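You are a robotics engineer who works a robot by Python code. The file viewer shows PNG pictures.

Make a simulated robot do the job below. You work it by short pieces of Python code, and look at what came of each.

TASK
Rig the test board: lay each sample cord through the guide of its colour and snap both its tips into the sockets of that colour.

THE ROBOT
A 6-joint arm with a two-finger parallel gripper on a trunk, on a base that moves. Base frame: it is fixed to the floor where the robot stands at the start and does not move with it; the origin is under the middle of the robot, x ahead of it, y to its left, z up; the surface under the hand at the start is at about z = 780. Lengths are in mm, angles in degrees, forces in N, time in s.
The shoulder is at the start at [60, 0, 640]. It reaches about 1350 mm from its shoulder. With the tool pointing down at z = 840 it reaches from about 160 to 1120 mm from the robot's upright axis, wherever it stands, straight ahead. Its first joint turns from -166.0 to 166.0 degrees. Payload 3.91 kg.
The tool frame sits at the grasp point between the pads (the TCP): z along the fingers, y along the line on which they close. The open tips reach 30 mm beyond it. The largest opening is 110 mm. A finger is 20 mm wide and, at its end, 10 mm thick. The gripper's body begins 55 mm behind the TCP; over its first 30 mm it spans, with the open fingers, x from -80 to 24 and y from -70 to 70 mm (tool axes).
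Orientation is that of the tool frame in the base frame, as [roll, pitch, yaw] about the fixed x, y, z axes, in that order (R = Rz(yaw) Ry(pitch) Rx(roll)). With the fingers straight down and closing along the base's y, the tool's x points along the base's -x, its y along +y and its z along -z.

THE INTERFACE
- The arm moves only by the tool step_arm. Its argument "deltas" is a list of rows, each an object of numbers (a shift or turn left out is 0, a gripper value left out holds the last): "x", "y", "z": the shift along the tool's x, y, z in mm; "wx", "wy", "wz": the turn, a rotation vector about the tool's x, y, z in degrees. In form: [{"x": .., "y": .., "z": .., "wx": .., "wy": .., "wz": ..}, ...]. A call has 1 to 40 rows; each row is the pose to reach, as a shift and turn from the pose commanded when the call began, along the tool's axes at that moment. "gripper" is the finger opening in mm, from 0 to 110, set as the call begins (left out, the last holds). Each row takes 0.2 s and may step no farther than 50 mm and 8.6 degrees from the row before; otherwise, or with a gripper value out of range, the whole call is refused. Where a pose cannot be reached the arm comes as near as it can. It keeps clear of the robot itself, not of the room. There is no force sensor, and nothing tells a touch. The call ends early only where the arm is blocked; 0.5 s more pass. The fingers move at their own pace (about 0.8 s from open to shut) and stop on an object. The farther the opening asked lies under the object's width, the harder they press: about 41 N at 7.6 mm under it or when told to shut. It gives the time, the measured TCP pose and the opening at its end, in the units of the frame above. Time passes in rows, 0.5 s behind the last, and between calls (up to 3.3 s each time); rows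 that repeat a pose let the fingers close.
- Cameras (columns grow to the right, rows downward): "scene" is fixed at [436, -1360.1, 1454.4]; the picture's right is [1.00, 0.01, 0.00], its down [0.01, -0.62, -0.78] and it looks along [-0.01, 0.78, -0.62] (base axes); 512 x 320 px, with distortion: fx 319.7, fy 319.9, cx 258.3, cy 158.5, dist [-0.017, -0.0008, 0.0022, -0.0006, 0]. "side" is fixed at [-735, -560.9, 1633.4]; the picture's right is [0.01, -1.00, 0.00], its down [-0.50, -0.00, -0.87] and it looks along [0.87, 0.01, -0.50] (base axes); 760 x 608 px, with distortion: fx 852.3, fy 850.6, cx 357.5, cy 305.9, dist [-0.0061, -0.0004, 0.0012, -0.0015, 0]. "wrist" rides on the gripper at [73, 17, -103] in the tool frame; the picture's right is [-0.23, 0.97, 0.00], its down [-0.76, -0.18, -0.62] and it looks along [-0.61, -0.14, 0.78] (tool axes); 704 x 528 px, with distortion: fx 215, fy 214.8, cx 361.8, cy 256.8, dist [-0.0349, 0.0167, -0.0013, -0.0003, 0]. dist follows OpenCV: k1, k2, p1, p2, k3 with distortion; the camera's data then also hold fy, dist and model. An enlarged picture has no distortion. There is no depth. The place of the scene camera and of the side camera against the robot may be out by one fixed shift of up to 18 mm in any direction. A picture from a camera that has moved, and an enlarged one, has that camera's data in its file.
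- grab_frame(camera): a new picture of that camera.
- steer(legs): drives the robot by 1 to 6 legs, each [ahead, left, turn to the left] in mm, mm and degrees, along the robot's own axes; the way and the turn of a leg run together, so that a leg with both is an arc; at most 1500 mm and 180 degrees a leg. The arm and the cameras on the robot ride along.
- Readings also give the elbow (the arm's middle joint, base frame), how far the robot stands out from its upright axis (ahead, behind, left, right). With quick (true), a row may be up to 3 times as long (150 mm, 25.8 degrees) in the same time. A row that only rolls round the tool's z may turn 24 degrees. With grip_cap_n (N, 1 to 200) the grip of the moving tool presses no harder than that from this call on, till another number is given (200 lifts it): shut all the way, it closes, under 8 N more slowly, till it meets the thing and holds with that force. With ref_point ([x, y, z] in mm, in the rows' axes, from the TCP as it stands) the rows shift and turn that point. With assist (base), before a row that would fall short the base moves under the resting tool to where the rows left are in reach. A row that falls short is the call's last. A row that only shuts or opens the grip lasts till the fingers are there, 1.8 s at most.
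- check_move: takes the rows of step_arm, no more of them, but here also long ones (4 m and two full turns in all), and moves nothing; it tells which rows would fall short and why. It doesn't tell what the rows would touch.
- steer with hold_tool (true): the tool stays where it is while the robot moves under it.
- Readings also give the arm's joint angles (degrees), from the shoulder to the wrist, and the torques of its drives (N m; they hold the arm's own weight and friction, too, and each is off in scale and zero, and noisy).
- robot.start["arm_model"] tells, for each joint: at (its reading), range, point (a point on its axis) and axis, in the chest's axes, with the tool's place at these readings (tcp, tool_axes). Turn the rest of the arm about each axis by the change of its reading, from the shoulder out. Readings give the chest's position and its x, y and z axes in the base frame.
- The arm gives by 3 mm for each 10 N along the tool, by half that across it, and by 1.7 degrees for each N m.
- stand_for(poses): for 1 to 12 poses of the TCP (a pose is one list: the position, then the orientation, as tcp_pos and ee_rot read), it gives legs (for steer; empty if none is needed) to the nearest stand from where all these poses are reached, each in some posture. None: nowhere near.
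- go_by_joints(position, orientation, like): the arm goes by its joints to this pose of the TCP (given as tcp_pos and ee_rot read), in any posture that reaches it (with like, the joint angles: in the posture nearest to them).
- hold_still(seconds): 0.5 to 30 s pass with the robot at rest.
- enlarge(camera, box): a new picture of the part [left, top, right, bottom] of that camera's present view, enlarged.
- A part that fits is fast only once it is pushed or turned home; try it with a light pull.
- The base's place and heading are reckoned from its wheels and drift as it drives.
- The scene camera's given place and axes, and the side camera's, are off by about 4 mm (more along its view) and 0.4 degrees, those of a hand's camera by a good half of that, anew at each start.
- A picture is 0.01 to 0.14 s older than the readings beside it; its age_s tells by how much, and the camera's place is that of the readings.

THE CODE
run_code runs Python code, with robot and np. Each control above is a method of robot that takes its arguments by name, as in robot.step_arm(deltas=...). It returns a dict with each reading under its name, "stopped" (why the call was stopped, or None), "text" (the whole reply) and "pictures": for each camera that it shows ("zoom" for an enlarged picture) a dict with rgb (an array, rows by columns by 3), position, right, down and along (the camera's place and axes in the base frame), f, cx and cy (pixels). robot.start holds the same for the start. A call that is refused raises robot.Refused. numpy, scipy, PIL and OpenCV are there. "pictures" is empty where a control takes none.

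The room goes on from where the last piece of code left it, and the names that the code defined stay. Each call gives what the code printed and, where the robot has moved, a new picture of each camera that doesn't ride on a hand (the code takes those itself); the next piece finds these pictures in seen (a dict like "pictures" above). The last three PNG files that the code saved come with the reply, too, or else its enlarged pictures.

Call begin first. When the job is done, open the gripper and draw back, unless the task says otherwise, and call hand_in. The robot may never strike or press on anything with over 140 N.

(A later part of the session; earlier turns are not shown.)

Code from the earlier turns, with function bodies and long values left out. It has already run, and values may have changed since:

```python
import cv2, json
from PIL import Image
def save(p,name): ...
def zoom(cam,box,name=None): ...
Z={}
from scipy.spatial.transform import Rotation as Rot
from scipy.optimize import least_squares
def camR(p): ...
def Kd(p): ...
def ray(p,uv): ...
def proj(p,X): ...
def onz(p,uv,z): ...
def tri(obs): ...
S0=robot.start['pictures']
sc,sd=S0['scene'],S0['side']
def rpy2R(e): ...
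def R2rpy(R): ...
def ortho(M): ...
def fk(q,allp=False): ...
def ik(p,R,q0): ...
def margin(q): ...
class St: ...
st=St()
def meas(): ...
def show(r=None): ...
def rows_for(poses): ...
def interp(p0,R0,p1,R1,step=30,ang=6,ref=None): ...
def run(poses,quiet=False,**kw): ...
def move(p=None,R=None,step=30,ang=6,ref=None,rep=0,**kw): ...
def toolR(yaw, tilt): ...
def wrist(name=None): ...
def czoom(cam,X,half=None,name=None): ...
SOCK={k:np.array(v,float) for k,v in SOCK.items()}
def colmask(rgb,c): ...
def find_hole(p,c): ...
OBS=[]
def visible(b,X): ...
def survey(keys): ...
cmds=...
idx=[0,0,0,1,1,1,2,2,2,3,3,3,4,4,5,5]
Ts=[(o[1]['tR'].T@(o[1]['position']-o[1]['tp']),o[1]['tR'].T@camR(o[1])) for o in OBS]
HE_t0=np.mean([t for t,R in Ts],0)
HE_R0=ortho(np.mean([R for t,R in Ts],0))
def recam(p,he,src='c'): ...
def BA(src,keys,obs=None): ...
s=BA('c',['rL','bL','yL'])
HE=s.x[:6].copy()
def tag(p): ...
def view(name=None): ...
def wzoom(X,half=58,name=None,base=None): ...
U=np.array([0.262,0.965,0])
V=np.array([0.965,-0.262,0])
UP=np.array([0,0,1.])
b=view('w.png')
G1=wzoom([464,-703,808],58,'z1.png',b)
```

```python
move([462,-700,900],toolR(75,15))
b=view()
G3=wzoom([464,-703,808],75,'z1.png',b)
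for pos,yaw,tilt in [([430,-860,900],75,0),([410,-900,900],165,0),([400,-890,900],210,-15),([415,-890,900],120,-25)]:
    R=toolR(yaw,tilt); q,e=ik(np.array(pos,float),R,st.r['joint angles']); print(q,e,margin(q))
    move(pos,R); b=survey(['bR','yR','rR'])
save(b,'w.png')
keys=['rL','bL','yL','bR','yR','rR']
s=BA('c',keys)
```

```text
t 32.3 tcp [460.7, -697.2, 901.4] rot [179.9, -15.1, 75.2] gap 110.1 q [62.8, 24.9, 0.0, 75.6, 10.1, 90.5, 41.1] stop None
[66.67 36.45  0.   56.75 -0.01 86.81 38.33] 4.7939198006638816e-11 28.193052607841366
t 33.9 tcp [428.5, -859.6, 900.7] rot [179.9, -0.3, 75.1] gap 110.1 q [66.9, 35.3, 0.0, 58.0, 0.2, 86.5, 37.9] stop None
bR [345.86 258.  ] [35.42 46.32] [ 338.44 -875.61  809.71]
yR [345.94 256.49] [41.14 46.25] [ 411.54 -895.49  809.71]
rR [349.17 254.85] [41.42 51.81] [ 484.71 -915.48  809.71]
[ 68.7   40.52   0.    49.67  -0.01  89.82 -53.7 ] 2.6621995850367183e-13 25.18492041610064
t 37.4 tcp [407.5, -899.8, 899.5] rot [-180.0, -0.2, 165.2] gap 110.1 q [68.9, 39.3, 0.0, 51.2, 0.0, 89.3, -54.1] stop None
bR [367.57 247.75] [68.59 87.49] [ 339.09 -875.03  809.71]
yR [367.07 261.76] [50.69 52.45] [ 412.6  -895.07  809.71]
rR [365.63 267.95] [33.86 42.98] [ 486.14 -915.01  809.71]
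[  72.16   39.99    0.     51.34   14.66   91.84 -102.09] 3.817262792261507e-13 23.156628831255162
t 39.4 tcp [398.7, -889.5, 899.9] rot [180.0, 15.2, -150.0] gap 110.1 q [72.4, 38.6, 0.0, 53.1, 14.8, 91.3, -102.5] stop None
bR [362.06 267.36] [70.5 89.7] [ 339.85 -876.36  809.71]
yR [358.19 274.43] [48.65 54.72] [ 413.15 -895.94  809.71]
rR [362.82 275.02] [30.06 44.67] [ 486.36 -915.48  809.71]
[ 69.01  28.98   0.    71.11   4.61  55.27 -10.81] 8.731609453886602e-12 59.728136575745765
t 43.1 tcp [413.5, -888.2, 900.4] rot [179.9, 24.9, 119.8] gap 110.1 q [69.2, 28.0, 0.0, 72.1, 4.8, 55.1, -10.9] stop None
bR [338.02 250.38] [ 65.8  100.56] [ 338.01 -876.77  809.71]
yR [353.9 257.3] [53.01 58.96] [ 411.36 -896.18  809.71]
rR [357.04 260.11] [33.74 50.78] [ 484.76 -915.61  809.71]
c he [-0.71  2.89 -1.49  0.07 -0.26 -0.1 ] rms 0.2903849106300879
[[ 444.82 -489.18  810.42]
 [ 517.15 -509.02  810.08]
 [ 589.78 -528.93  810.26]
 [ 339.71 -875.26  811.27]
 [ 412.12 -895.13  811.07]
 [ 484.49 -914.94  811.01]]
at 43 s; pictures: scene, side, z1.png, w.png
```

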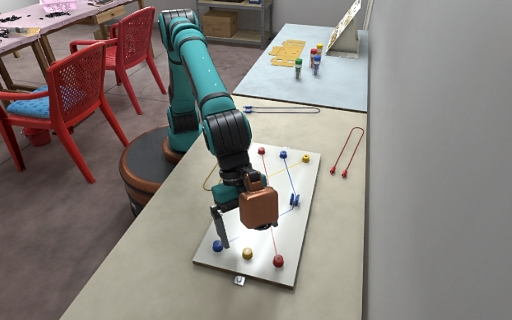

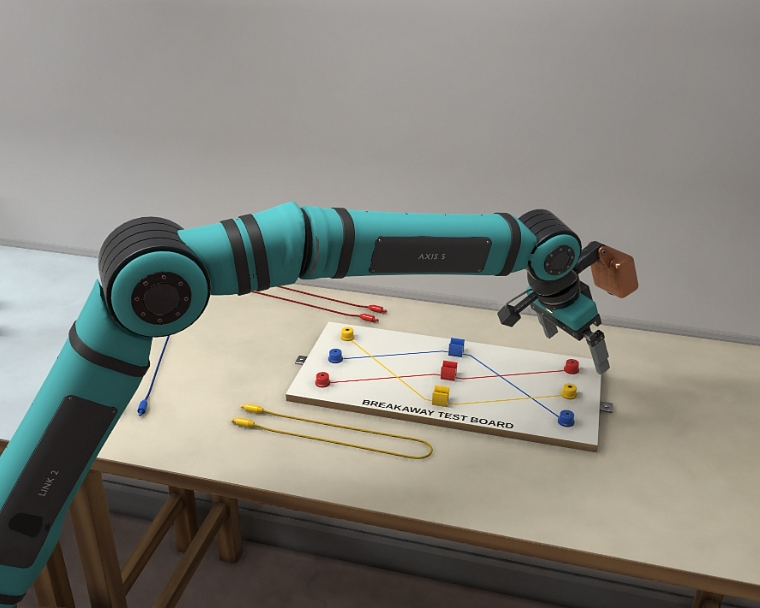

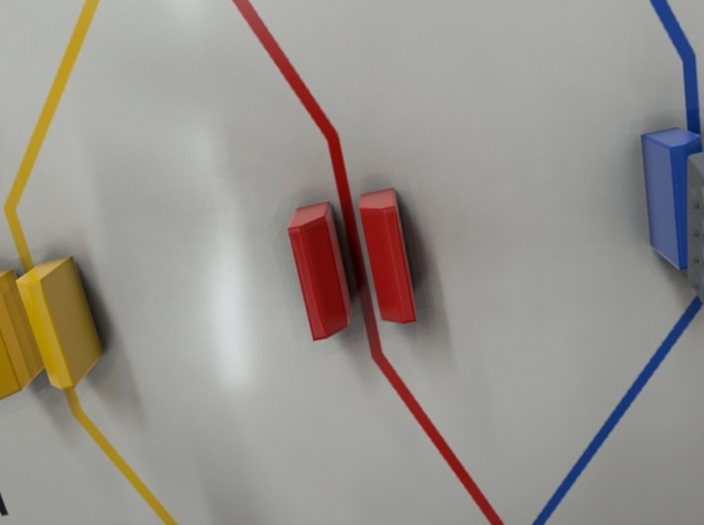

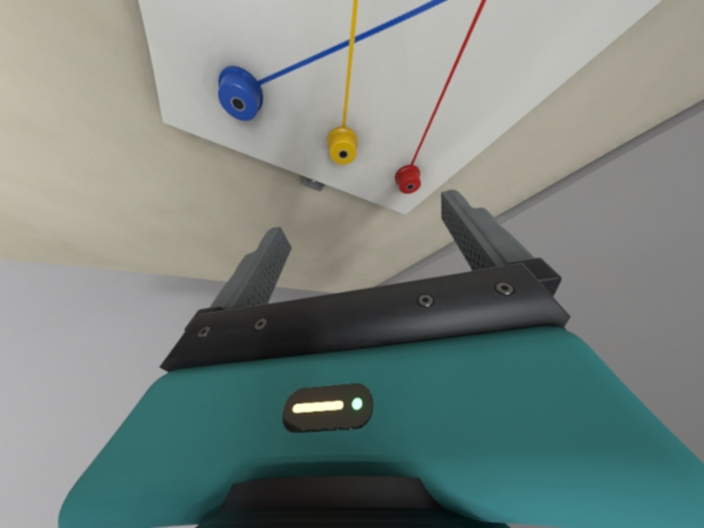

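```python
HE=s.x[:6].copy()
for i,k in enumerate(keys): SOCK[k]=s.x[6+3*i:9+3*i].copy()
O=np.mean([SOCK[k] for k in keys],0); U=SOCK['bL']-SOCK['yR'];U[2]=0;U/=np.linalg.norm(U);V=np.array([U[1],-U[0],0]); YU=np.degrees(np.arctan2(U[1],U[0]))
print(O,U,V,YU)
def uvz(X): X=np.array(X);return np.stack([(X-O)@U,(X-O)@V,X[...,2]],-1)
def B(u,v,z): X=O+u*U+v*V;X[2]=z;return X
G1=recam(G1,HE);G3=recam(G3,HE)
for nm,a,b_ in [('kinkL',(318,80),(333,136)),('kinkR',(350,261),(376,354)),('base1',(256,155),(297,209)),('base2',(305,144),(330,202)),('base3',(353,131),(365,195)),('base4',(403,121),(394,188)),('top1',(280,300),(288,228)),('top1i',(299,297),(304,227)),('sh1',(325,253),(327,221)),('top2',(431,267),(397,203)),('topfar',(301,367),(312,340))]:
    X,e=tri([(G1,a),(G3,b_)]);print(nm,uvz(X),e)
move([415,-890,930],toolR(100,0))
move([362,-400,880],toolR(75,15))
b=view('w.png')
Y1=wzoom([361,-373,787],58,'z1.png',b)
move([362,-385,860],toolR(165,-20))
Y2=wzoom([361,-373,787],58,'z2.png')
```

```text
[ 464.68 -702.08  810.68] [0.26 0.96 0.  ] [ 0.96 -0.26  0.  ] 74.78172162337205
kinkL [ 24.04   0.01 793.96] [0.22 0.22]
kinkR [-25.63  -0.26 795.03] [0.15 0.15]
base1 [ 10.58 -10.99 794.22] [0.15 0.15]
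base2 [ 10.57  -3.54 794.3 ] [0.21 0.21]
base3 [ 10.37   3.98 793.87] [0.53 0.53]
base4 [ 10.63  10.91 794.37] [0.13 0.13]
top1 [ 10.88 -10.86 818.  ] [0.26 0.26]
top1i [ 10.39  -7.9  817.9 ] [0.49 0.49]
sh1 [  9.55  -3.44 811.61] [0.21 0.21]
top2 [ 11.23  11.16 818.18] [0.46 0.46]
topfar [-12.72 -11.01 818.29] [0.09 0.09]
t 44.9 tcp [412.1, -888.3, 930.5] rot [179.8, -0.1, 99.7] gap 110.1 q [68.5, 38.5, 0.0, 49.4, 0.3, 91.9, 11.8] stop None
t 48.9 tcp [362.1, -397.2, 881.9] rot [180.0, -15.2, 75.2] gap 110.1 q [57.5, -4.0, 0.0, 115.1, 11.3, 79.3, 44.2] stop None
t 52.6 tcp [359.1, -384.4, 861.8] rot [179.9, 19.9, 165.0] gap 110.1 q [57.8, -13.1, 0.0, 126.2, 17.0, 53.2, -51.4] stop None
at 53 s; pictures: scene, side, w.png, z1.png, z2.png
```

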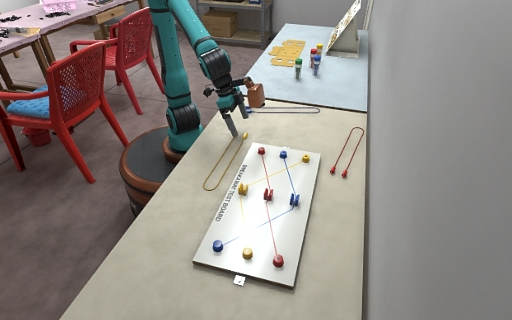

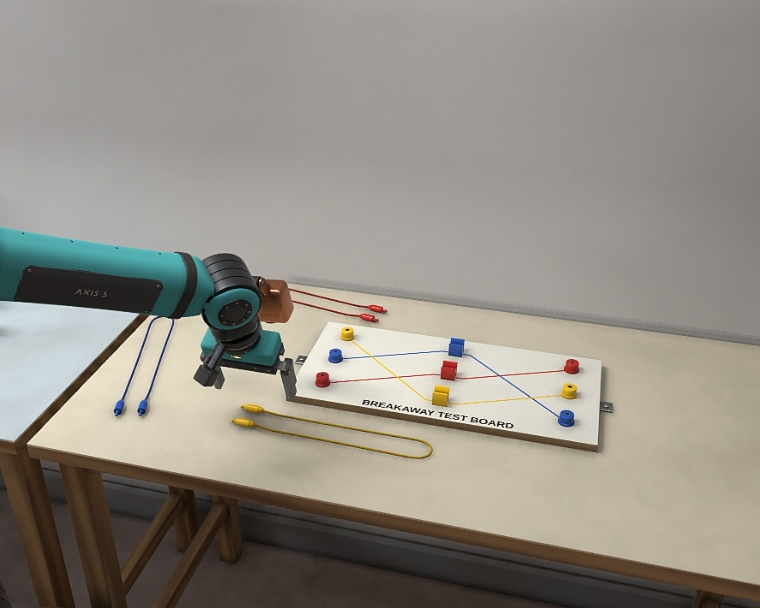

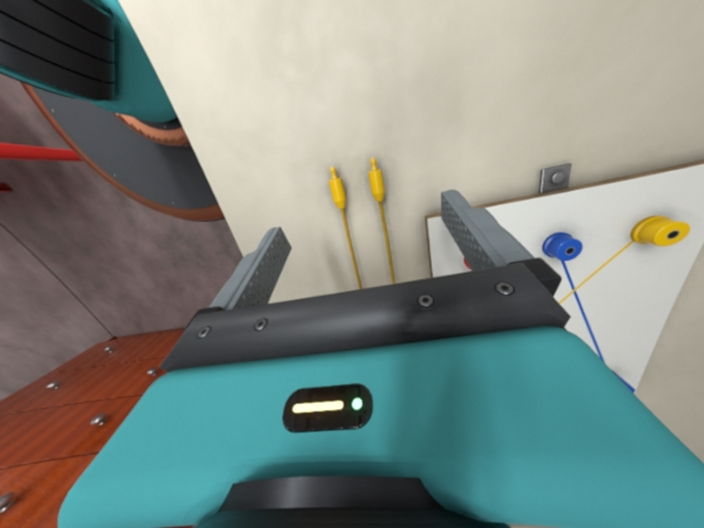

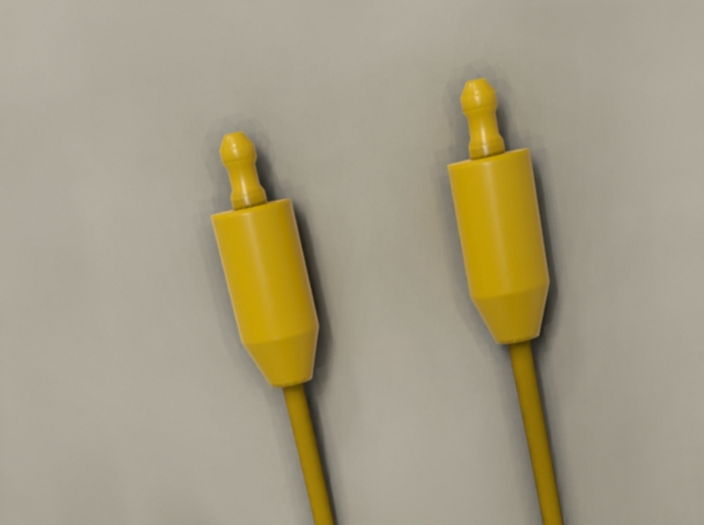

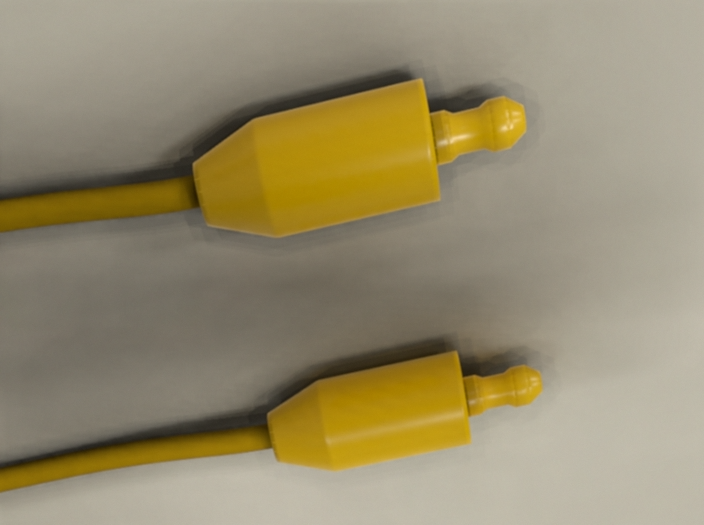

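```python
P={}
for nm,a,b_ in [('n_tip',(233,133),(525,118)),('n_ball',(238,151),(503,123)),('n_face',(250,207),(432,139)),('n_sh',(280,333),(265,177)),('n_back',(291,383),(198,194)),
 ('f_tip',(476,79),(541,382)),('f_face',(488,157),(465,397)),('f_back',(520,340),(272,437))]:
    X,e=tri([(Y1,a),(Y2,b_)]);P[nm]=X;print(nm,X,uvz(X),e)
for a,b_ in [('n_tip','n_face'),('n_face','n_sh'),('n_face','n_back')]: print(a,b_,np.linalg.norm(P[a]-P[b_]))
print('dia',np.linalg.norm(onz(Y1,(210,214),P['n_face'][2])-onz(Y1,(290,199),P['n_face'][2])),'ball',np.linalg.norm(onz(Y1,(220,154),P['n_face'][2])-onz(Y1,(256,148),P['n_face'][2])),'cord',np.linalg.norm(onz(Y1,(284,390),P['n_face'][2])-onz(Y1,(304,386),P['n_face'][2])))
move([450,-330,1000],toolR(120,0))
FO={'side':[],'scene':[]}
for cam in FO:
    for k in keys:
        p=czoom(cam,SOCK[k]); 
        rgb=cv2.resize(p['rgb'],None,fx=3,fy=3,interpolation=cv2.INTER_CUBIC); m=colmask(rgb,k[0]).astype(np.uint8)
        cs,hier=cv2.findContours(m,cv2.RETR_CCOMP,cv2.CHAIN_APPROX_NONE); c0=proj(p,SOCK[k]); cand=[]
        for cn,h in zip(cs,hier[0]):
            if h[3]<0 or len(cn)<40: continue
            e=cv2.fitEllipse(cn);A=cv2.contourArea(cn);Ae=np.pi*e[1][0]*e[1][1]/4
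            if abs(A/Ae-1)<0.1: cand.append(((np.array(e[0])+.5)/3-.5,np.array(e[1])/3))
        cand.sort(key=lambda c:np.linalg.norm(c[0]-c0)); print(cam,k,c0,cand[:1])
        if cand: FO[cam].append((SOCK[k],{kk:vv for kk,vv in p.items() if kk!='rgb'},cand[0][0]))
```

```text
n_tip [ 354.09 -347.24  787.3 ] [ 313.36 -199.85  787.3 ] [0.4 0.4]
n_ball [ 353.45 -349.74  787.13] [ 310.79 -199.82  787.13] [0.45 0.45]
n_face [ 350.98 -357.63  787.24] [ 302.52 -200.13  787.24] [0.45 0.45]
n_sh [ 345.43 -376.67  786.9 ] [ 282.69 -200.49  786.9 ] [0.36 0.36]
n_back [ 343.08 -384.51  787.22] [ 274.51 -200.7   787.22] [0.35 0.35]
f_tip [ 390.45 -357.94  787.  ] [ 312.58 -161.96  787.  ] [0.34 0.34]
f_face [ 387.27 -368.34  786.99] [ 301.72 -162.3   786.99] [0.5 0.5]
f_back [ 379.69 -395.36  786.55] [ 273.66 -162.52  786.55] [0.53 0.53]
n_tip n_face 10.848133854635787
n_face n_sh 19.835945287021204
n_face n_back 28.013441806534463
dia 12.98795793098866 ball 5.7294706374716515 cord 3.4339361189247817
t 54.8 tcp [446.1, -328.5, 1000.1] rot [-180.0, 0.2, 119.7] gap 110.1 q [40.4, -8.7, 0.0, 106.2, -0.1, 82.3, 19.9] stop None
side rL [379.04 303.98] [(array([391.18, 282.89]), array([16.4, 28.3]))]
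side bL [379.92 301.66] [(array([390.72, 278.98]), array([15.36, 27.29]))]
side yL [381.06 302.47] [(array([390.7 , 280.21]), array([13.93, 26.05]))]
side bR [379.99 303.43] [(array([407.41, 279.79]), array([18.  , 31.33]))]
side yR [381.44 304.81] [(array([406.17, 280.18]), array([16.46, 29.65]))]
side rR [381.1  301.66] [(array([403.43, 276.65]), array([15.09, 28.54]))]
scene rL [255.96 161.61] [(array([238.7 , 203.18]), array([4.22, 8.29]))]
scene bL [253.82 160.39] [(array([241.93, 170.55]), array([ 9.77, 15.39]))]
scene yL [256.4  159.24] [(array([245.58, 170.61]), array([10.19, 15.34]))]
scene bR [255.76 159.11] [(array([261.41, 191.  ]), array([ 3.54, 13.79]))]
scene yR [254.85 159.87] []
scene rR [255.16 159.16] []
at 55 s; pictures: scene, side, 097_zoom.png, 098_zoom.png, 099_zoom.png
```

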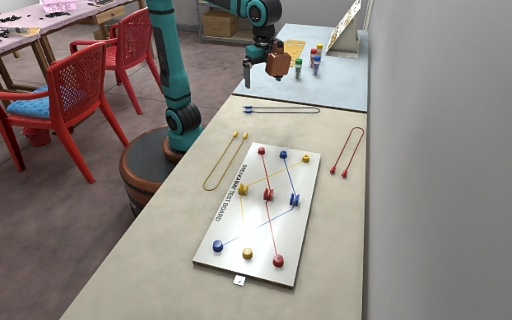

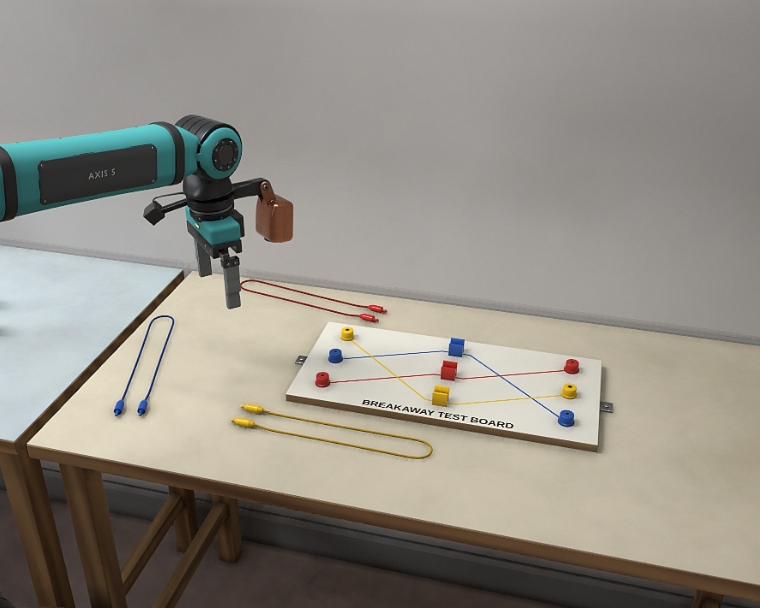

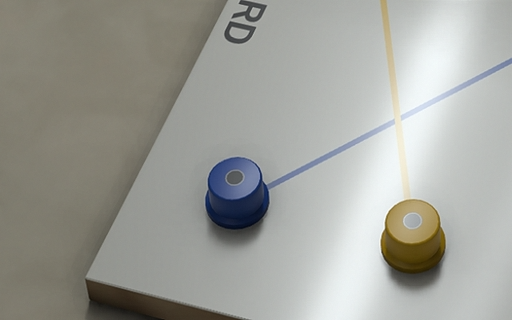

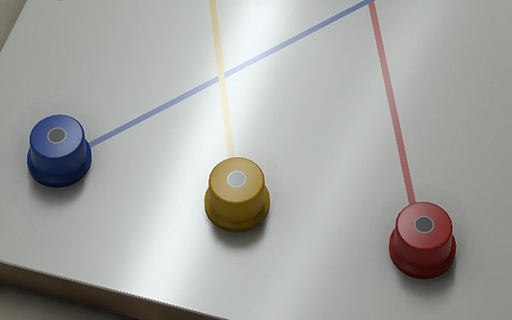

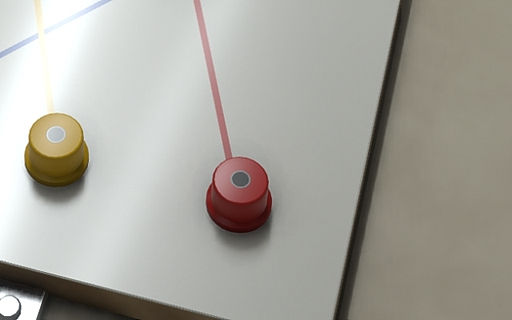

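```python
def hdr(cam,X):
    p=czoom(cam,X);return {kk:vv for kk,vv in p.items() if kk!='rgb'}
old={k:np.array(v,float) for k,v in SOCK.items()}
FO['scene']=[o for o in FO['scene'] if np.allclose(o[0],SOCK['bL']) or np.allclose(o[0],SOCK['yL'])]
for k,uv in [('bR',(234.3,177.4)),('yR',(236.4,179)),('rR',(240,179.3))]: FO['scene'].append((SOCK[k],hdr('scene',SOCK[k]),np.array(uv)))
# extra points from the earlier enlarged pictures
FO['side'].append((P['n_face']*0+P['n_ball'],Z['s_yel'],np.array([256,302.])))
FO['side'].append((P['f_tip']-(P['f_tip']-P['f_face'])*0.25,Z['s_yel'],np.array([313.5,219.])))
def refix(p,x):
    q=dict(p);q['position']=np.array(p['position'])+x[:3];M=Rot.from_rotvec(np.radians(x[3:])).as_matrix()@camR(p);q['right'],q['down'],q['along']=M[:,0],M[:,1],M[:,2];return q
FX={}
def fitfix():
    for cam in FO:
        def f(x):
            r=[]
            for X,p,uv in FO[cam]:
                o,v=ray(refix(p,x),uv);d=X-o;r+=list(d-v*(d@v))
            return np.r_[r,x[:3]/10*0.4,x[3:]/0.4*0.4]
        s=least_squares(f,np.zeros(6));FX[cam]=s.x;print(cam,s.x,np.abs(s.fun[:-6]).max())
fitfix()
_cz=czoom
def fz(cam,X,half=None,name=None):
    b=refix(S0[cam],FX[cam]); H,W=b['rgb'].shape[:2]; hw=half or W/12; hh=hw*H/W
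    uv=proj(b,X); cx=np.clip(uv[0],hw,W-hw); cy=np.clip(uv[1],hh,H-hh)
    return refix(zoom(cam,[round(cx-hw),round(cy-hh),round(cx+hw),round(cy+hh)],name),FX[cam])
sdc=refix(sd,FX['side']);scc=refix(sc,FX['scene'])
ZT=780.4;ZB=794.3
for nm,uv in dict(yb=(432,448),yp=(263,411),rb=(240.5,285),rp1=(361,316),rp2=(370,307),bb=(163,316),bp1=(122,400),bp2=(145,399)).items(): print(nm,uvz(onz(sdc,uv,783 if nm[1]=='b' else 787)))
for uv in [(29,447),(192,271),(600,548),(700,339)]: print('table',uvz(onz(sdc,uv,ZT)))
print('robot',uvz(np.array([0,0,0.])))
a=fz('side',[690,-570,787],None,'z1.png');a2=fz('side',[385,-180,787],None,'z2.png');a3=fz('scene',SOCK['bL'],None,'z3.png')
```

```text
side [10.03  7.56 -9.02  0.06  0.17 -0.23] 0.25840177246789153
scene [ 3.61  8.9  -6.81  0.31 -0.23 -0.08] 0.2142503198029715
yb [  -7.28 -178.58  783.  ]
yp [ 272.59 -164.49  787.  ]
rb [471.64 226.96 783.  ]
rp1 [198.88 165.87 787.  ]
rp2 [190.97 203.61 787.  ]
bb [568.23  71.78 783.  ]
bp1 [ 506.58 -197.72  787.  ]
bp2 [ 471.44 -185.25  787.  ]
table [ 589.54 -336.26  780.4 ]
table [596.35 261.88 780.4 ]
table [-261.09 -318.22  780.4 ]
table [-424.95  262.71  780.4 ]
robot [ 555.48 -632.68    0.  ]
at 55 s; pictures: z1.png, z2.png, z3.png
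```

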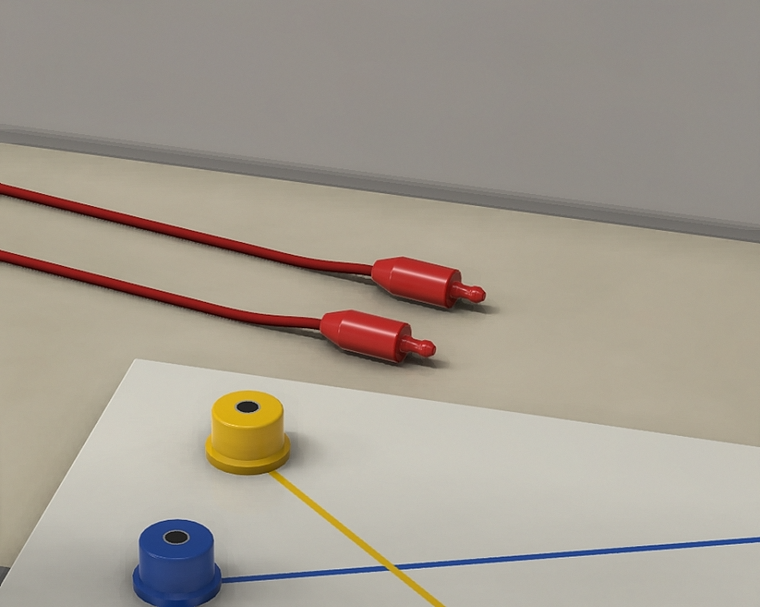

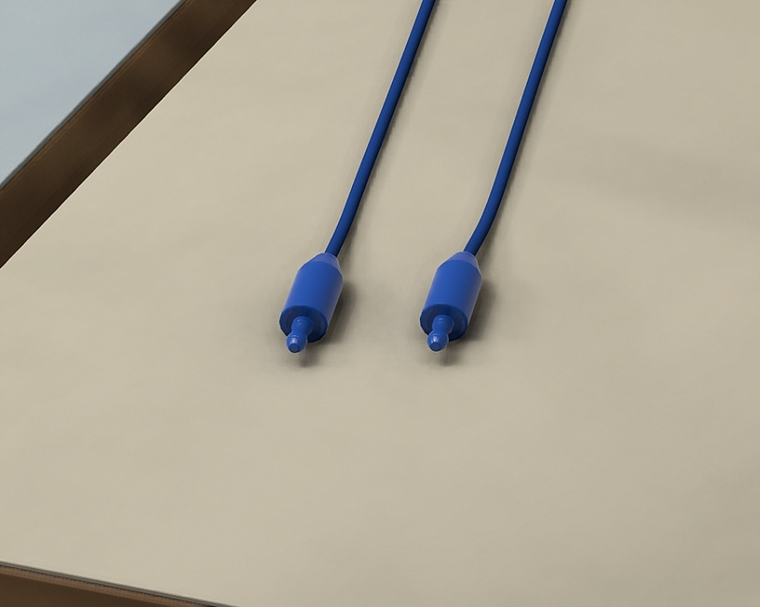

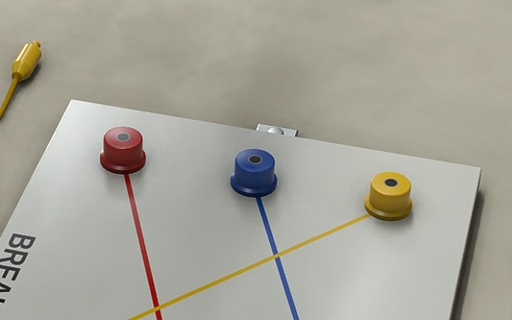

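```python
def ikbest(p,R):
    best=None
    q1=np.degrees(-np.arctan2(p[1],p[0]-60))
    for q5,q6 in [(0,80),(60,70),(-60,70),(0,30)]:
        for q7 in [-120,0,120]:
            q,e=ik(np.array(p,float),R,[q1,20,0,80,q5,q6,q7])
            q=(q+180)%360-180
            if e<1 and q[3]>0 and q[5]>0 and (best is None or margin(q)>margin(best)): best=q
    return best
TIP=np.array([0,0,30.])
def tcp_from_tip(X,R): return np.array(X,float)-R@TIP
for nm,X,yaw,t in [('yA',[347,-371,789],254,-50),('yB',[383,-382,789],254,-50),('rA',B(185,166,789),68,-50),('rB',B(177,204,789),68,-50),('bA',B(468,-197,789),1.5,-50),('bB',B(503,-209,789),1.5,-50)]:
    R=toolR(yaw,t);print(nm,ikbest(tcp_from_tip(X,R),R))
for k in keys:
    for yaw in ([255,225,285] if k[1]=='L' else [0,20,35,50,75,150,180]):
        R=toolR(yaw,40);print(k,yaw,ikbest(tcp_from_tip(SOCK[k]+[0,0,30],R),R))
```

```text
yA [  66.36    7.58    0.    118.09   29.43   95.99 -148.59]
yB [  63.72    9.77    0.    115.28   31.18   95.44 -146.41]
rA [ 30.48  24.59   0.    93.84 -55.98  66.09 107.92]
rB [ 30.32  28.07   0.    88.26 -55.2   67.39 106.12]
bA [ 20.65   3.97   0.   122.52 -17.11 100.85 162.02]
bB [ 17.07   2.69   0.   124.01 -14.42 101.42 164.9 ]
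rL 255 [ 39.02  -0.48   0.   118.1  -46.49  54.06 -88.46]
rL 225 [ 37.89   6.66   0.   109.87 -41.5   74.28 -67.28]
rL 285 [  44.79   -6.04    0.    123.8   -37.65   31.97 -122.76]
bL 255 [ 36.22   5.95   0.   110.77 -45.95  56.49 -87.16]
bL 225 [ 35.52  13.01   0.   101.74 -40.59  77.03 -66.82]
bL 285 [  40.99    0.31    0.    117.27  -39.76   34.21 -118.14]
yL 255 [ 33.98  12.38   0.   102.56 -45.07  59.17 -86.99]
yL 225 [ 33.58  19.5    0.    92.6  -39.75  80.2  -67.17]
yL 285 [  38.      6.63    0.    109.91  -40.32   36.73 -115.78]
bR 0 [81.56 31.22  0.   74.27 41.72 72.81 86.2 ]
bR 20 [81.47 36.99  0.   64.57 39.06 88.38 73.85]
bR 35 [80.71 41.59  0.   56.52 35.98 99.68 64.8 ]
bR 50 [ 79.49  46.28   0.    48.02  31.98 110.5   55.25]
bR 75 [ 76.68  53.92   0.    33.63  22.36 126.73  36.26]
bR 150 [ 66.6   51.09   0.    39.03 -26.55 120.96 -44.05]
bR 180 [ 63.75  41.75   0.    56.22 -35.85 100.1  -64.45]
yR 0 [77.27 34.76  0.   68.39 41.29 71.81 91.1 ]
yR 20 [77.41 41.    0.   57.58 39.62 88.15 78.83]
yR 35 [ 76.84  46.34   0.    47.92  37.35 100.45  70.27]
yR 50 [ 75.78  52.47   0.    36.44  34.5  112.98  61.77]
yR 75 None
yR 150 None
yR 180 [ 60.63  49.48   0.    42.09 -35.88 107.11 -65.71]
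rR 0 [73.3  39.14  0.   60.86 40.44 71.64 96.36]
rR 20 [73.65 46.21  0.   48.17 39.91 88.98 84.39]
rR 35 [ 73.23  53.18   0.    35.08  38.79 102.96  76.95]
rR 50 None
rR 75 None
rR 150 None
rR 180 None
at 55 s; pictures: none, as the robot has not moved
```

```python
PROF=[(11,1.5),(8,2.9),(0,2.9),(0,6.5),(-20,6.5),(-28,3.6)]
def circ(c,a,r,n=40):
    a=a/np.linalg.norm(a);e1=np.cross(a,[0.3,0.5,0.81]);e1/=np.linalg.norm(e1);e2=np.cross(a,e1);t=np.linspace(0,2*np.pi,n)
    return c+r*(np.outer(np.cos(t),e1)+np.outer(np.sin(t),e2))
def poly(im,p,X,col):
    uv=proj(p,X);cv2.polylines(im,[np.round(uv*16).astype(np.int32)],False,col,1,cv2.LINE_AA,4)
def overlay(p,name,plugs=(),socks=(),lines=(),scale=1):
    im=p['rgb'].copy()
    for F,a in plugs:
        for s_,r_ in PROF: poly(im,p,circ(F+a*s_,a,r_),(0,255,0))
    for c in socks:
        poly(im,p,circ(c,UP,3.8),(255,0,255));poly(im,p,circ(c,UP,11.5),(255,0,255))
    for L in lines: poly(im,p,np.array(L,float),(0,255,255))
    if scale!=1: im=cv2.resize(im,None,fx=scale,fy=scale,interpolation=cv2.INTER_CUBIC)
    if name: Image.fromarray(im).save(name)
    return im
def hd(y): return np.array([np.cos(np.radians(y)),np.sin(np.radians(y)),0])
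TH=50
def grasp_pose(F,yaw,th=TH,s_tip=8.6,h=2.2):
    R=toolR(yaw,-th);a=-hd(yaw);tip=F-a*s_tip+UP*h
    return tip-R@TIP,R
def yawmove(p,y0,t0,y1,t1,ref=TIP,step=30,ang=6,go=True,p0=None,**kw):
    # interpolates yaw and tilt separately; p is the goal of the ref point
    ref=np.array(ref,float);a0=st.p+st.R@ref if p0 is None else np.array(p0,float);p=np.array(p,float)
    n=int(max(1,np.ceil(np.linalg.norm(p-a0)/step),np.ceil(np.hypot(y1-y0,t1-t0)/ang)));ps=[]
    for i in range(1,n+1):
        f=i/n;R=toolR(y0+(y1-y0)*f,t0+(t1-t0)*f);ps.append((a0+(p-a0)*f-R@ref,R))
    return run(ps,**kw) if go else ps
def cur_yt():
    x=st.R[:,0];y=st.R[:,1];h=np.cross(UP,y);yaw=np.degrees(np.arctan2(h[1],h[0]))
    if yaw<-45: yaw+=360
    return yaw,np.degrees(np.arctan2(x[2],x@hd(yaw)))
def go(p,yaw=None,tilt=None,ref=TIP,**kw):
    y0,t0=cur_yt();return yawmove(p,y0,t0,y0 if yaw is None else yaw,t0 if tilt is None else tilt,ref=ref,**kw)
print(cur_yt())
F=P['n_face'].copy();F[2]=786.9;yawA=253.6
gp,gR=grasp_pose(F,yawA)
go(gp+gR@TIP+[0,0,110],yawA,-20,gripper=28)
go(gp+gR@TIP+[0,0,40],yawA,-TH)
b=view()
overlay(wzoom(F,70,None,b),'z1.png',[(F,-hd(yawA))])
a=fz('side',F+[-20,-70,50],130,'z2.png');a=fz('scene',F+[-20,-70,50],60,'z3.png')
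```

```text
(np.float64(119.99999999999999), np.float64(-1.848017928476891e-17))
t 59.8 tcp [343.4, -374.1, 928.2] rot [-179.9, 19.8, -106.1] gap 28.5 q [59.3, -7.0, 0.0, 113.6, 14.5, 87.2, -135.6] stop None
t 61.5 tcp [338.8, -386.3, 848.1] rot [-179.8, 50.0, -106.2] gap 28.5 q [66.5, 4.4, 0.0, 116.9, 30.0, 99.5, -146.4] stop None
at 62 s; pictures: scene, side, z1.png, z2.png, z3.png
```

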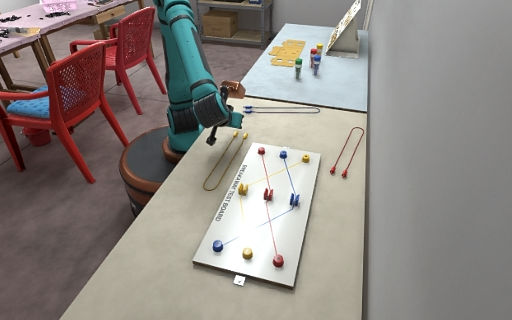

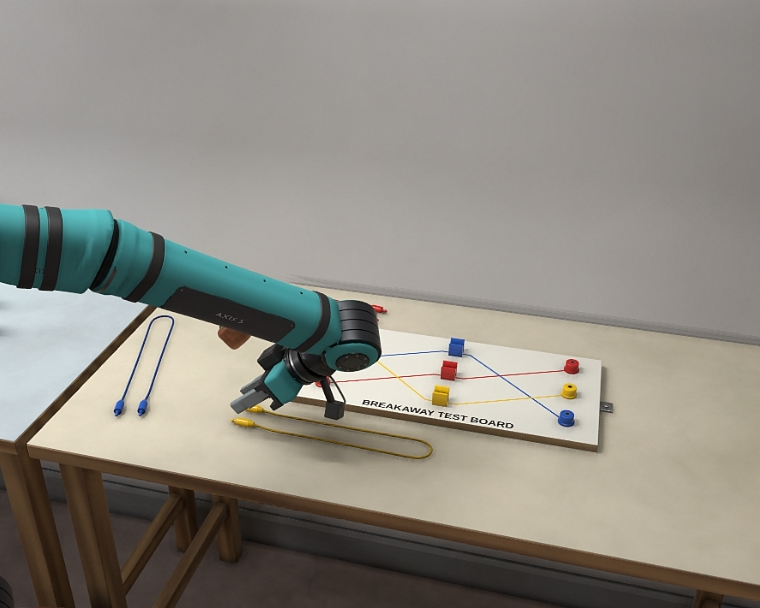

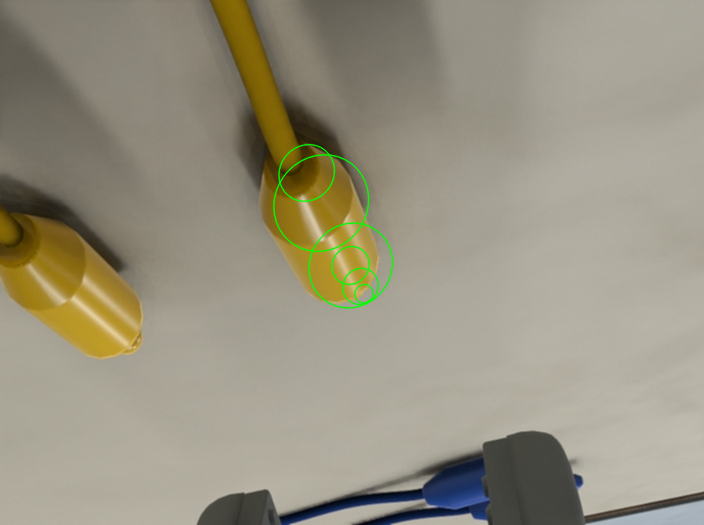

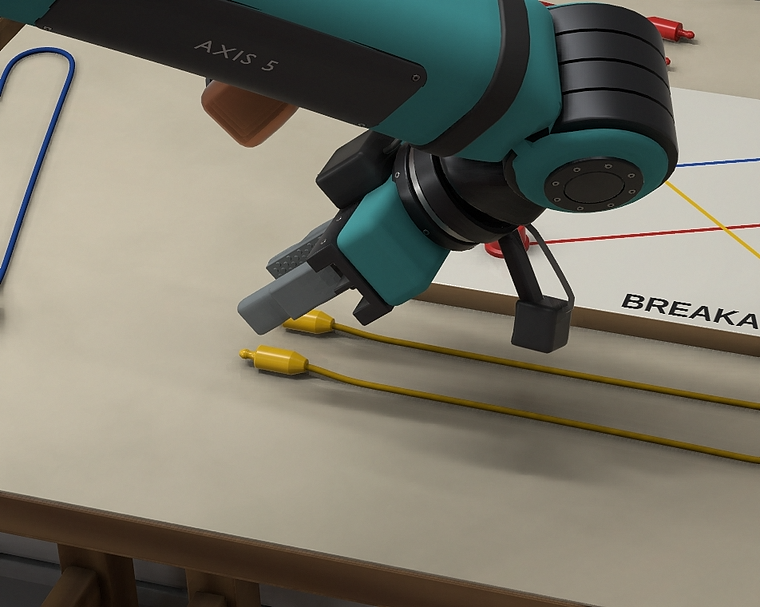

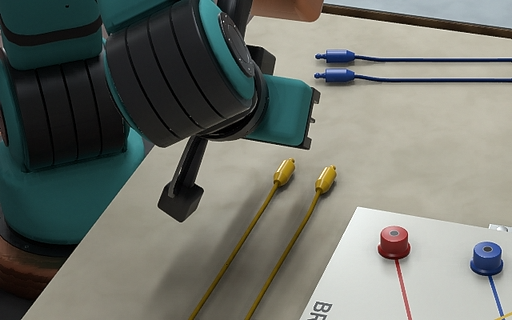

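```python
def T2W(v): return st.p+np.array(v,float)@st.R.T
def finger_lines(gap):
    L=[]
    for sg in (-1,1):
        y=sg*gap/2;L.append(T2W([[10,y,-20],[10,y,30],[-10,y,30],[-10,y,-20]]))
    return L
b=view();p=wzoom(T2W([0,0,22]),58,None,b);overlay(p,'z1.png',lines=finger_lines(28.3))
a=fz('side',F+[-20,-70,50],130);a2=fz('scene',F+[-20,-70,50],60)
X,e=tri([(a,(547,352)),(a2,(182,222))]);print(X,e,st.R.T@(X-st.p))
overlay(fz('side',T2W([0,0,22])),'z2.png',[(F,-hd(yawA))],lines=finger_lines(28.3)+finger_lines(48.3))
```

```text
[ 284.51 -517.89  840.7 ] [0.89 0.89] [  96.47   18.52 -103.01]
at 62 s; pictures: z1.png, z2.png
```

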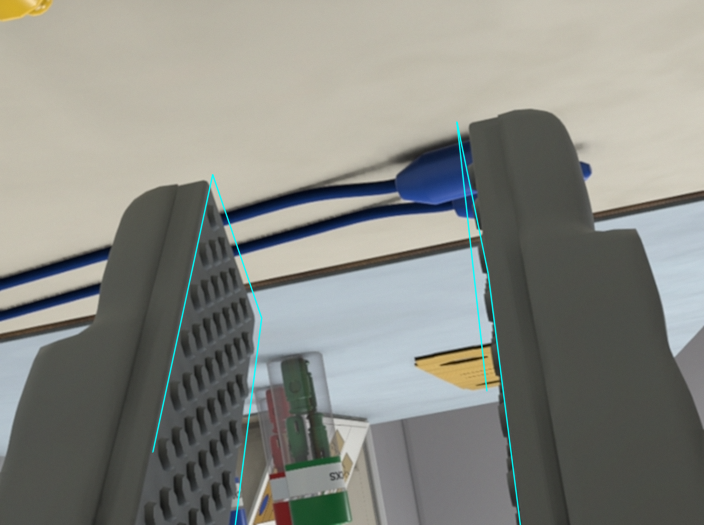

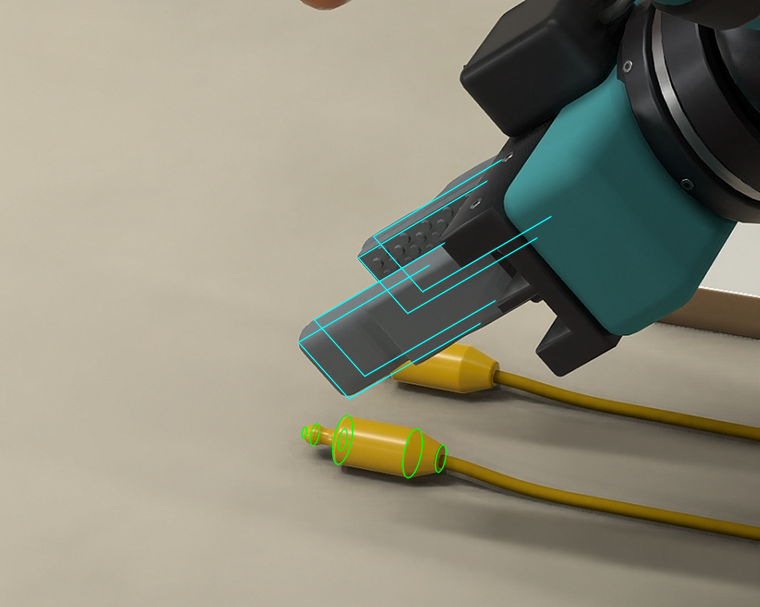

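```python
F2=F-1.5*st.R[:,1]
gp,gR=grasp_pose(F2,yawA)
move(gp+[0,0,4],gR,step=10)
b=view();p=wzoom(T2W([0,0,22]),58,None,b);overlay(p,'z1.png',[(F2,-hd(yawA))],lines=finger_lines(28.3))
overlay(fz('side',T2W([0,0,22])),'z2.png',[(F,-hd(yawA))],lines=finger_lines(48.3))
```

```text
t 62.9 tcp [340.3, -388.2, 813.7] rot [-179.9, 49.9, -106.3] gap 28.5 q [66.4, 6.3, 0.0, 118.8, 29.7, 96.2, -148.2] stop None
at 63 s; pictures: scene, side, z1.png, z2.png
```

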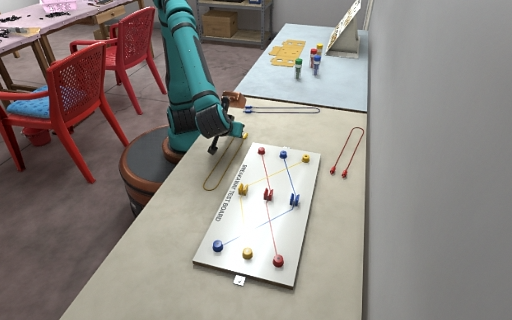

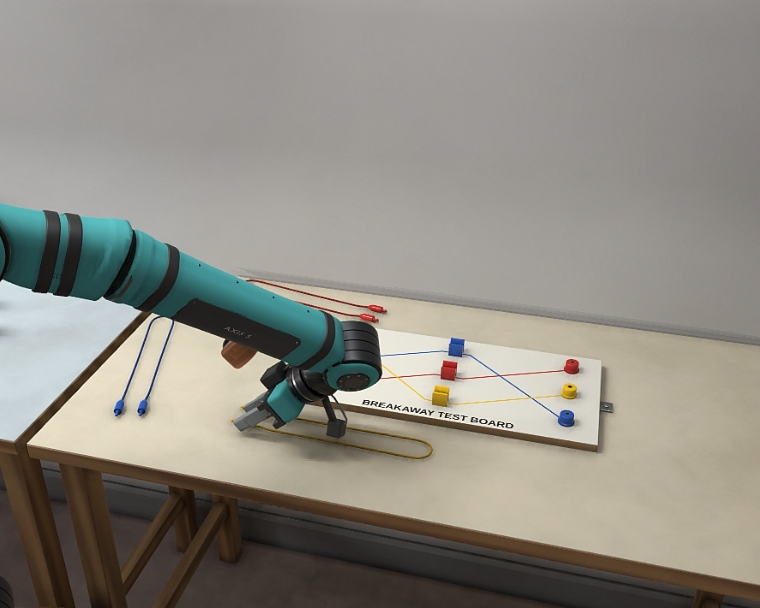

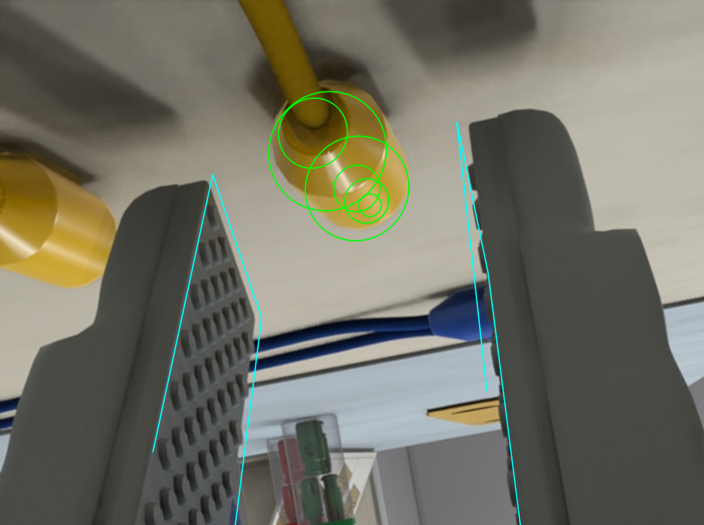

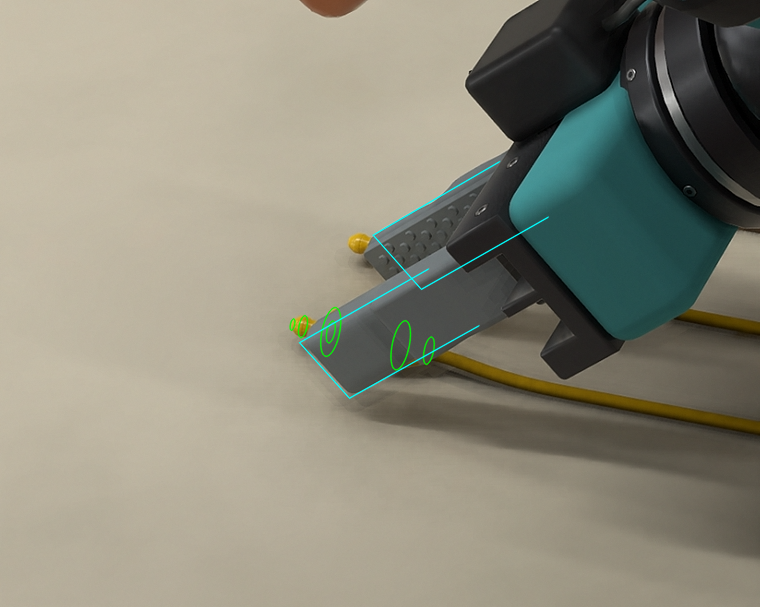

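```python
move(gp+[0,0,-1],gR,step=5)
b=view();p=wzoom(T2W([0,0,22]),58,None,b);overlay(p,'z1.png',[(F2-UP,-hd(yawA))],lines=finger_lines(28.3))
move(gripper=0,rep=4)
Ft=st.R.T@(F2-UP-st.p);at=st.R.T@(-hd(yawA));print(Ft,at)
go(T2W(TIP)+[0,0,40],step=10)
b=view();p=wzoom(T2W([0,0,22]),58,None,b);overlay(p,'z2.png',[(T2W(Ft),st.R@at)])
overlay(fz('side',T2W([0,0,22])),'z3.png',[(T2W(Ft),st.R@at)])
```

```text
t 63.4 tcp [341.1, -388.8, 808.9] rot [-179.9, 49.9, -106.3] gap 28.5 q [66.4, 6.5, 0.0, 119.1, 29.7, 95.7, -148.5] stop None
t 64.8 tcp [340.9, -388.5, 808.6] rot [-180.0, 49.9, -106.4] gap 11.5 q [66.4, 6.5, 0.0, 119.1, 29.7, 95.7, -148.4] stop None
[-3.84  0.   38.  ] [-0.64  0.    0.77]
t 66.9 tcp [342.6, -387.4, 849.3] rot [-180.0, 49.9, -106.4] gap 11.5 q [66.2, 4.6, 0.0, 116.6, 30.1, 99.5, -146.1] stop None
at 67 s; pictures: scene, side, z1.png, z2.png, z3.png
```

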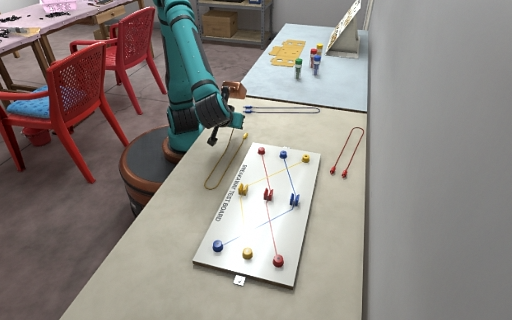

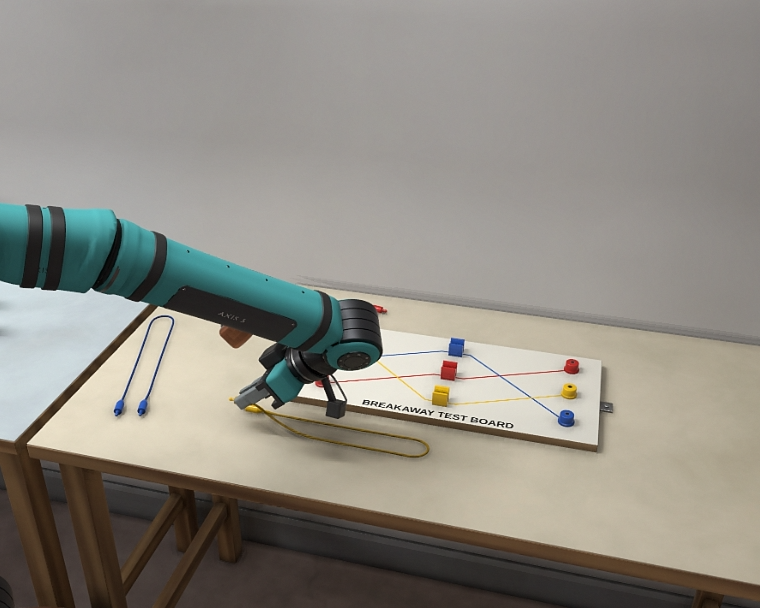

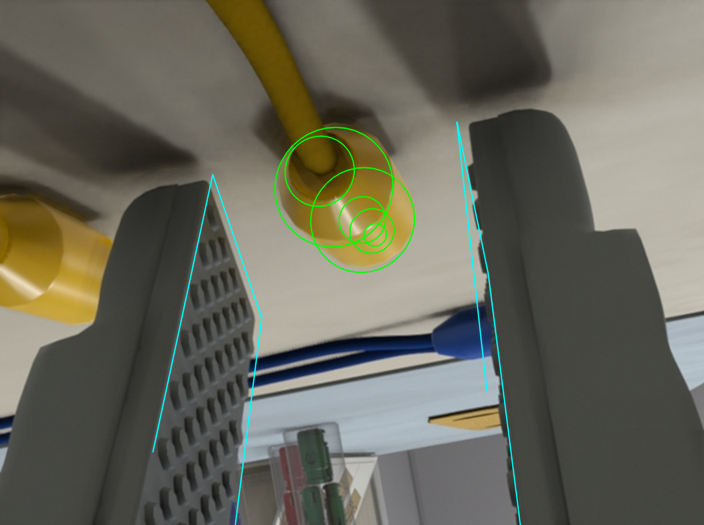

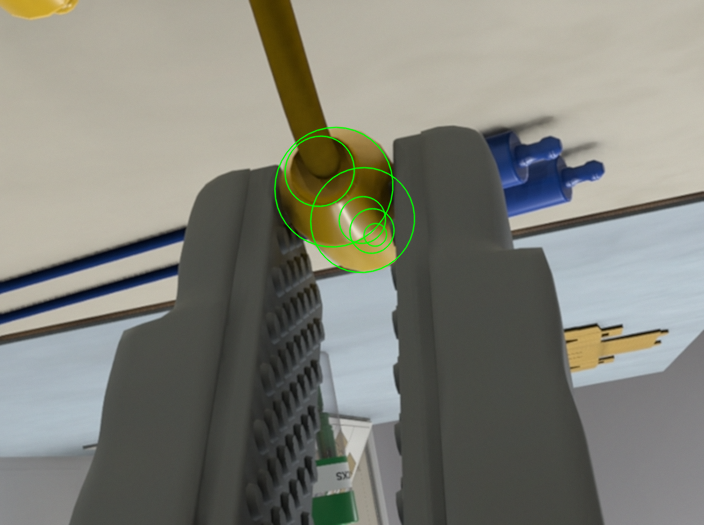

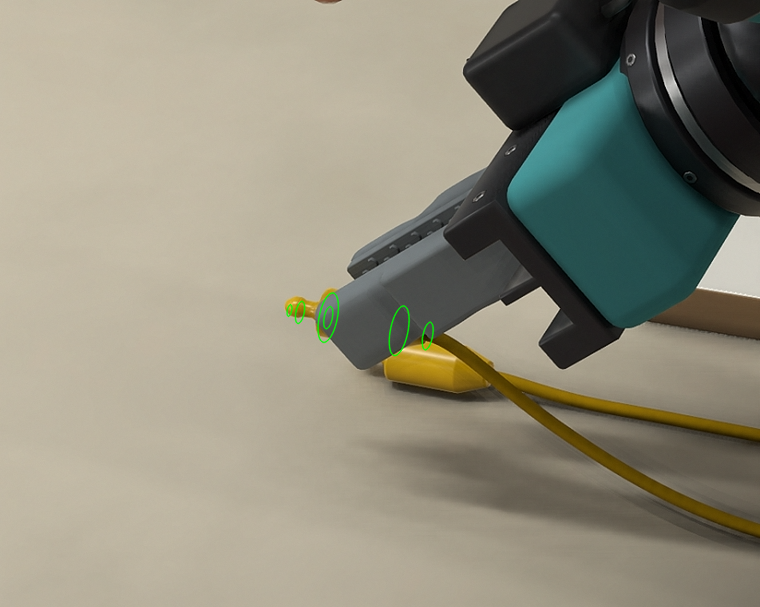

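```python
def smooth(ps_fn,n):
    return [ps_fn(0.5-0.5*np.cos(np.pi*(i+1)/n)) for i in range(n)]
def sgo(p,yaw=None,tilt=None,ref=TIP,vmax=25,amax=5,**kw):
    y0,t0=cur_yt();y1=y0 if yaw is None else yaw;t1=t0 if tilt is None else tilt
    ref=np.array(ref,float);a0=T2W(ref);p=np.array(p,float)
    n=int(max(3,np.ceil(1.57*np.linalg.norm(p-a0)/vmax),np.ceil(1.57*np.hypot(y1-y0,t1-t0)/amax)))
    def fn(f):
        R=toolR(y0+(y1-y0)*f,t0+(t1-t0)*f);return (a0+(p-a0)*f-R@ref,R)
    ps=smooth(fn,n)
    q=np.array(st.r['joint angles'],float);mm=999
    for pp,R in ps[::2]+ps[-1:]:
        q,e=ik(pp,R,q);mm=min(mm,margin(q) if e<1 else -99)
    if mm<3: print('NOT MOVED, margin',mm,q);return
    return run(ps,**kw)
sgo(B(180,-200,960),235,-35)
sgo(B(120,-190,1150),200,-25)
a=fz('side',B(150,-170,880),200,'z1.png')
```

```text
t 69.5 tcp [306.1, -489.1, 984.3] rot [-179.9, 35.1, -125.0] gap 11.5 q [73.2, 1.9, 0.0, 101.0, 27.5, 99.3, -129.1] stop None
t 72.6 tcp [297.6, -540.0, 1176.9] rot [179.9, 25.1, -160.0] gap 11.5 q [74.8, 0.9, 0.0, 79.9, 25.4, 100.2, -90.4] stop None
at 73 s; pictures: scene, side, z1.png
```

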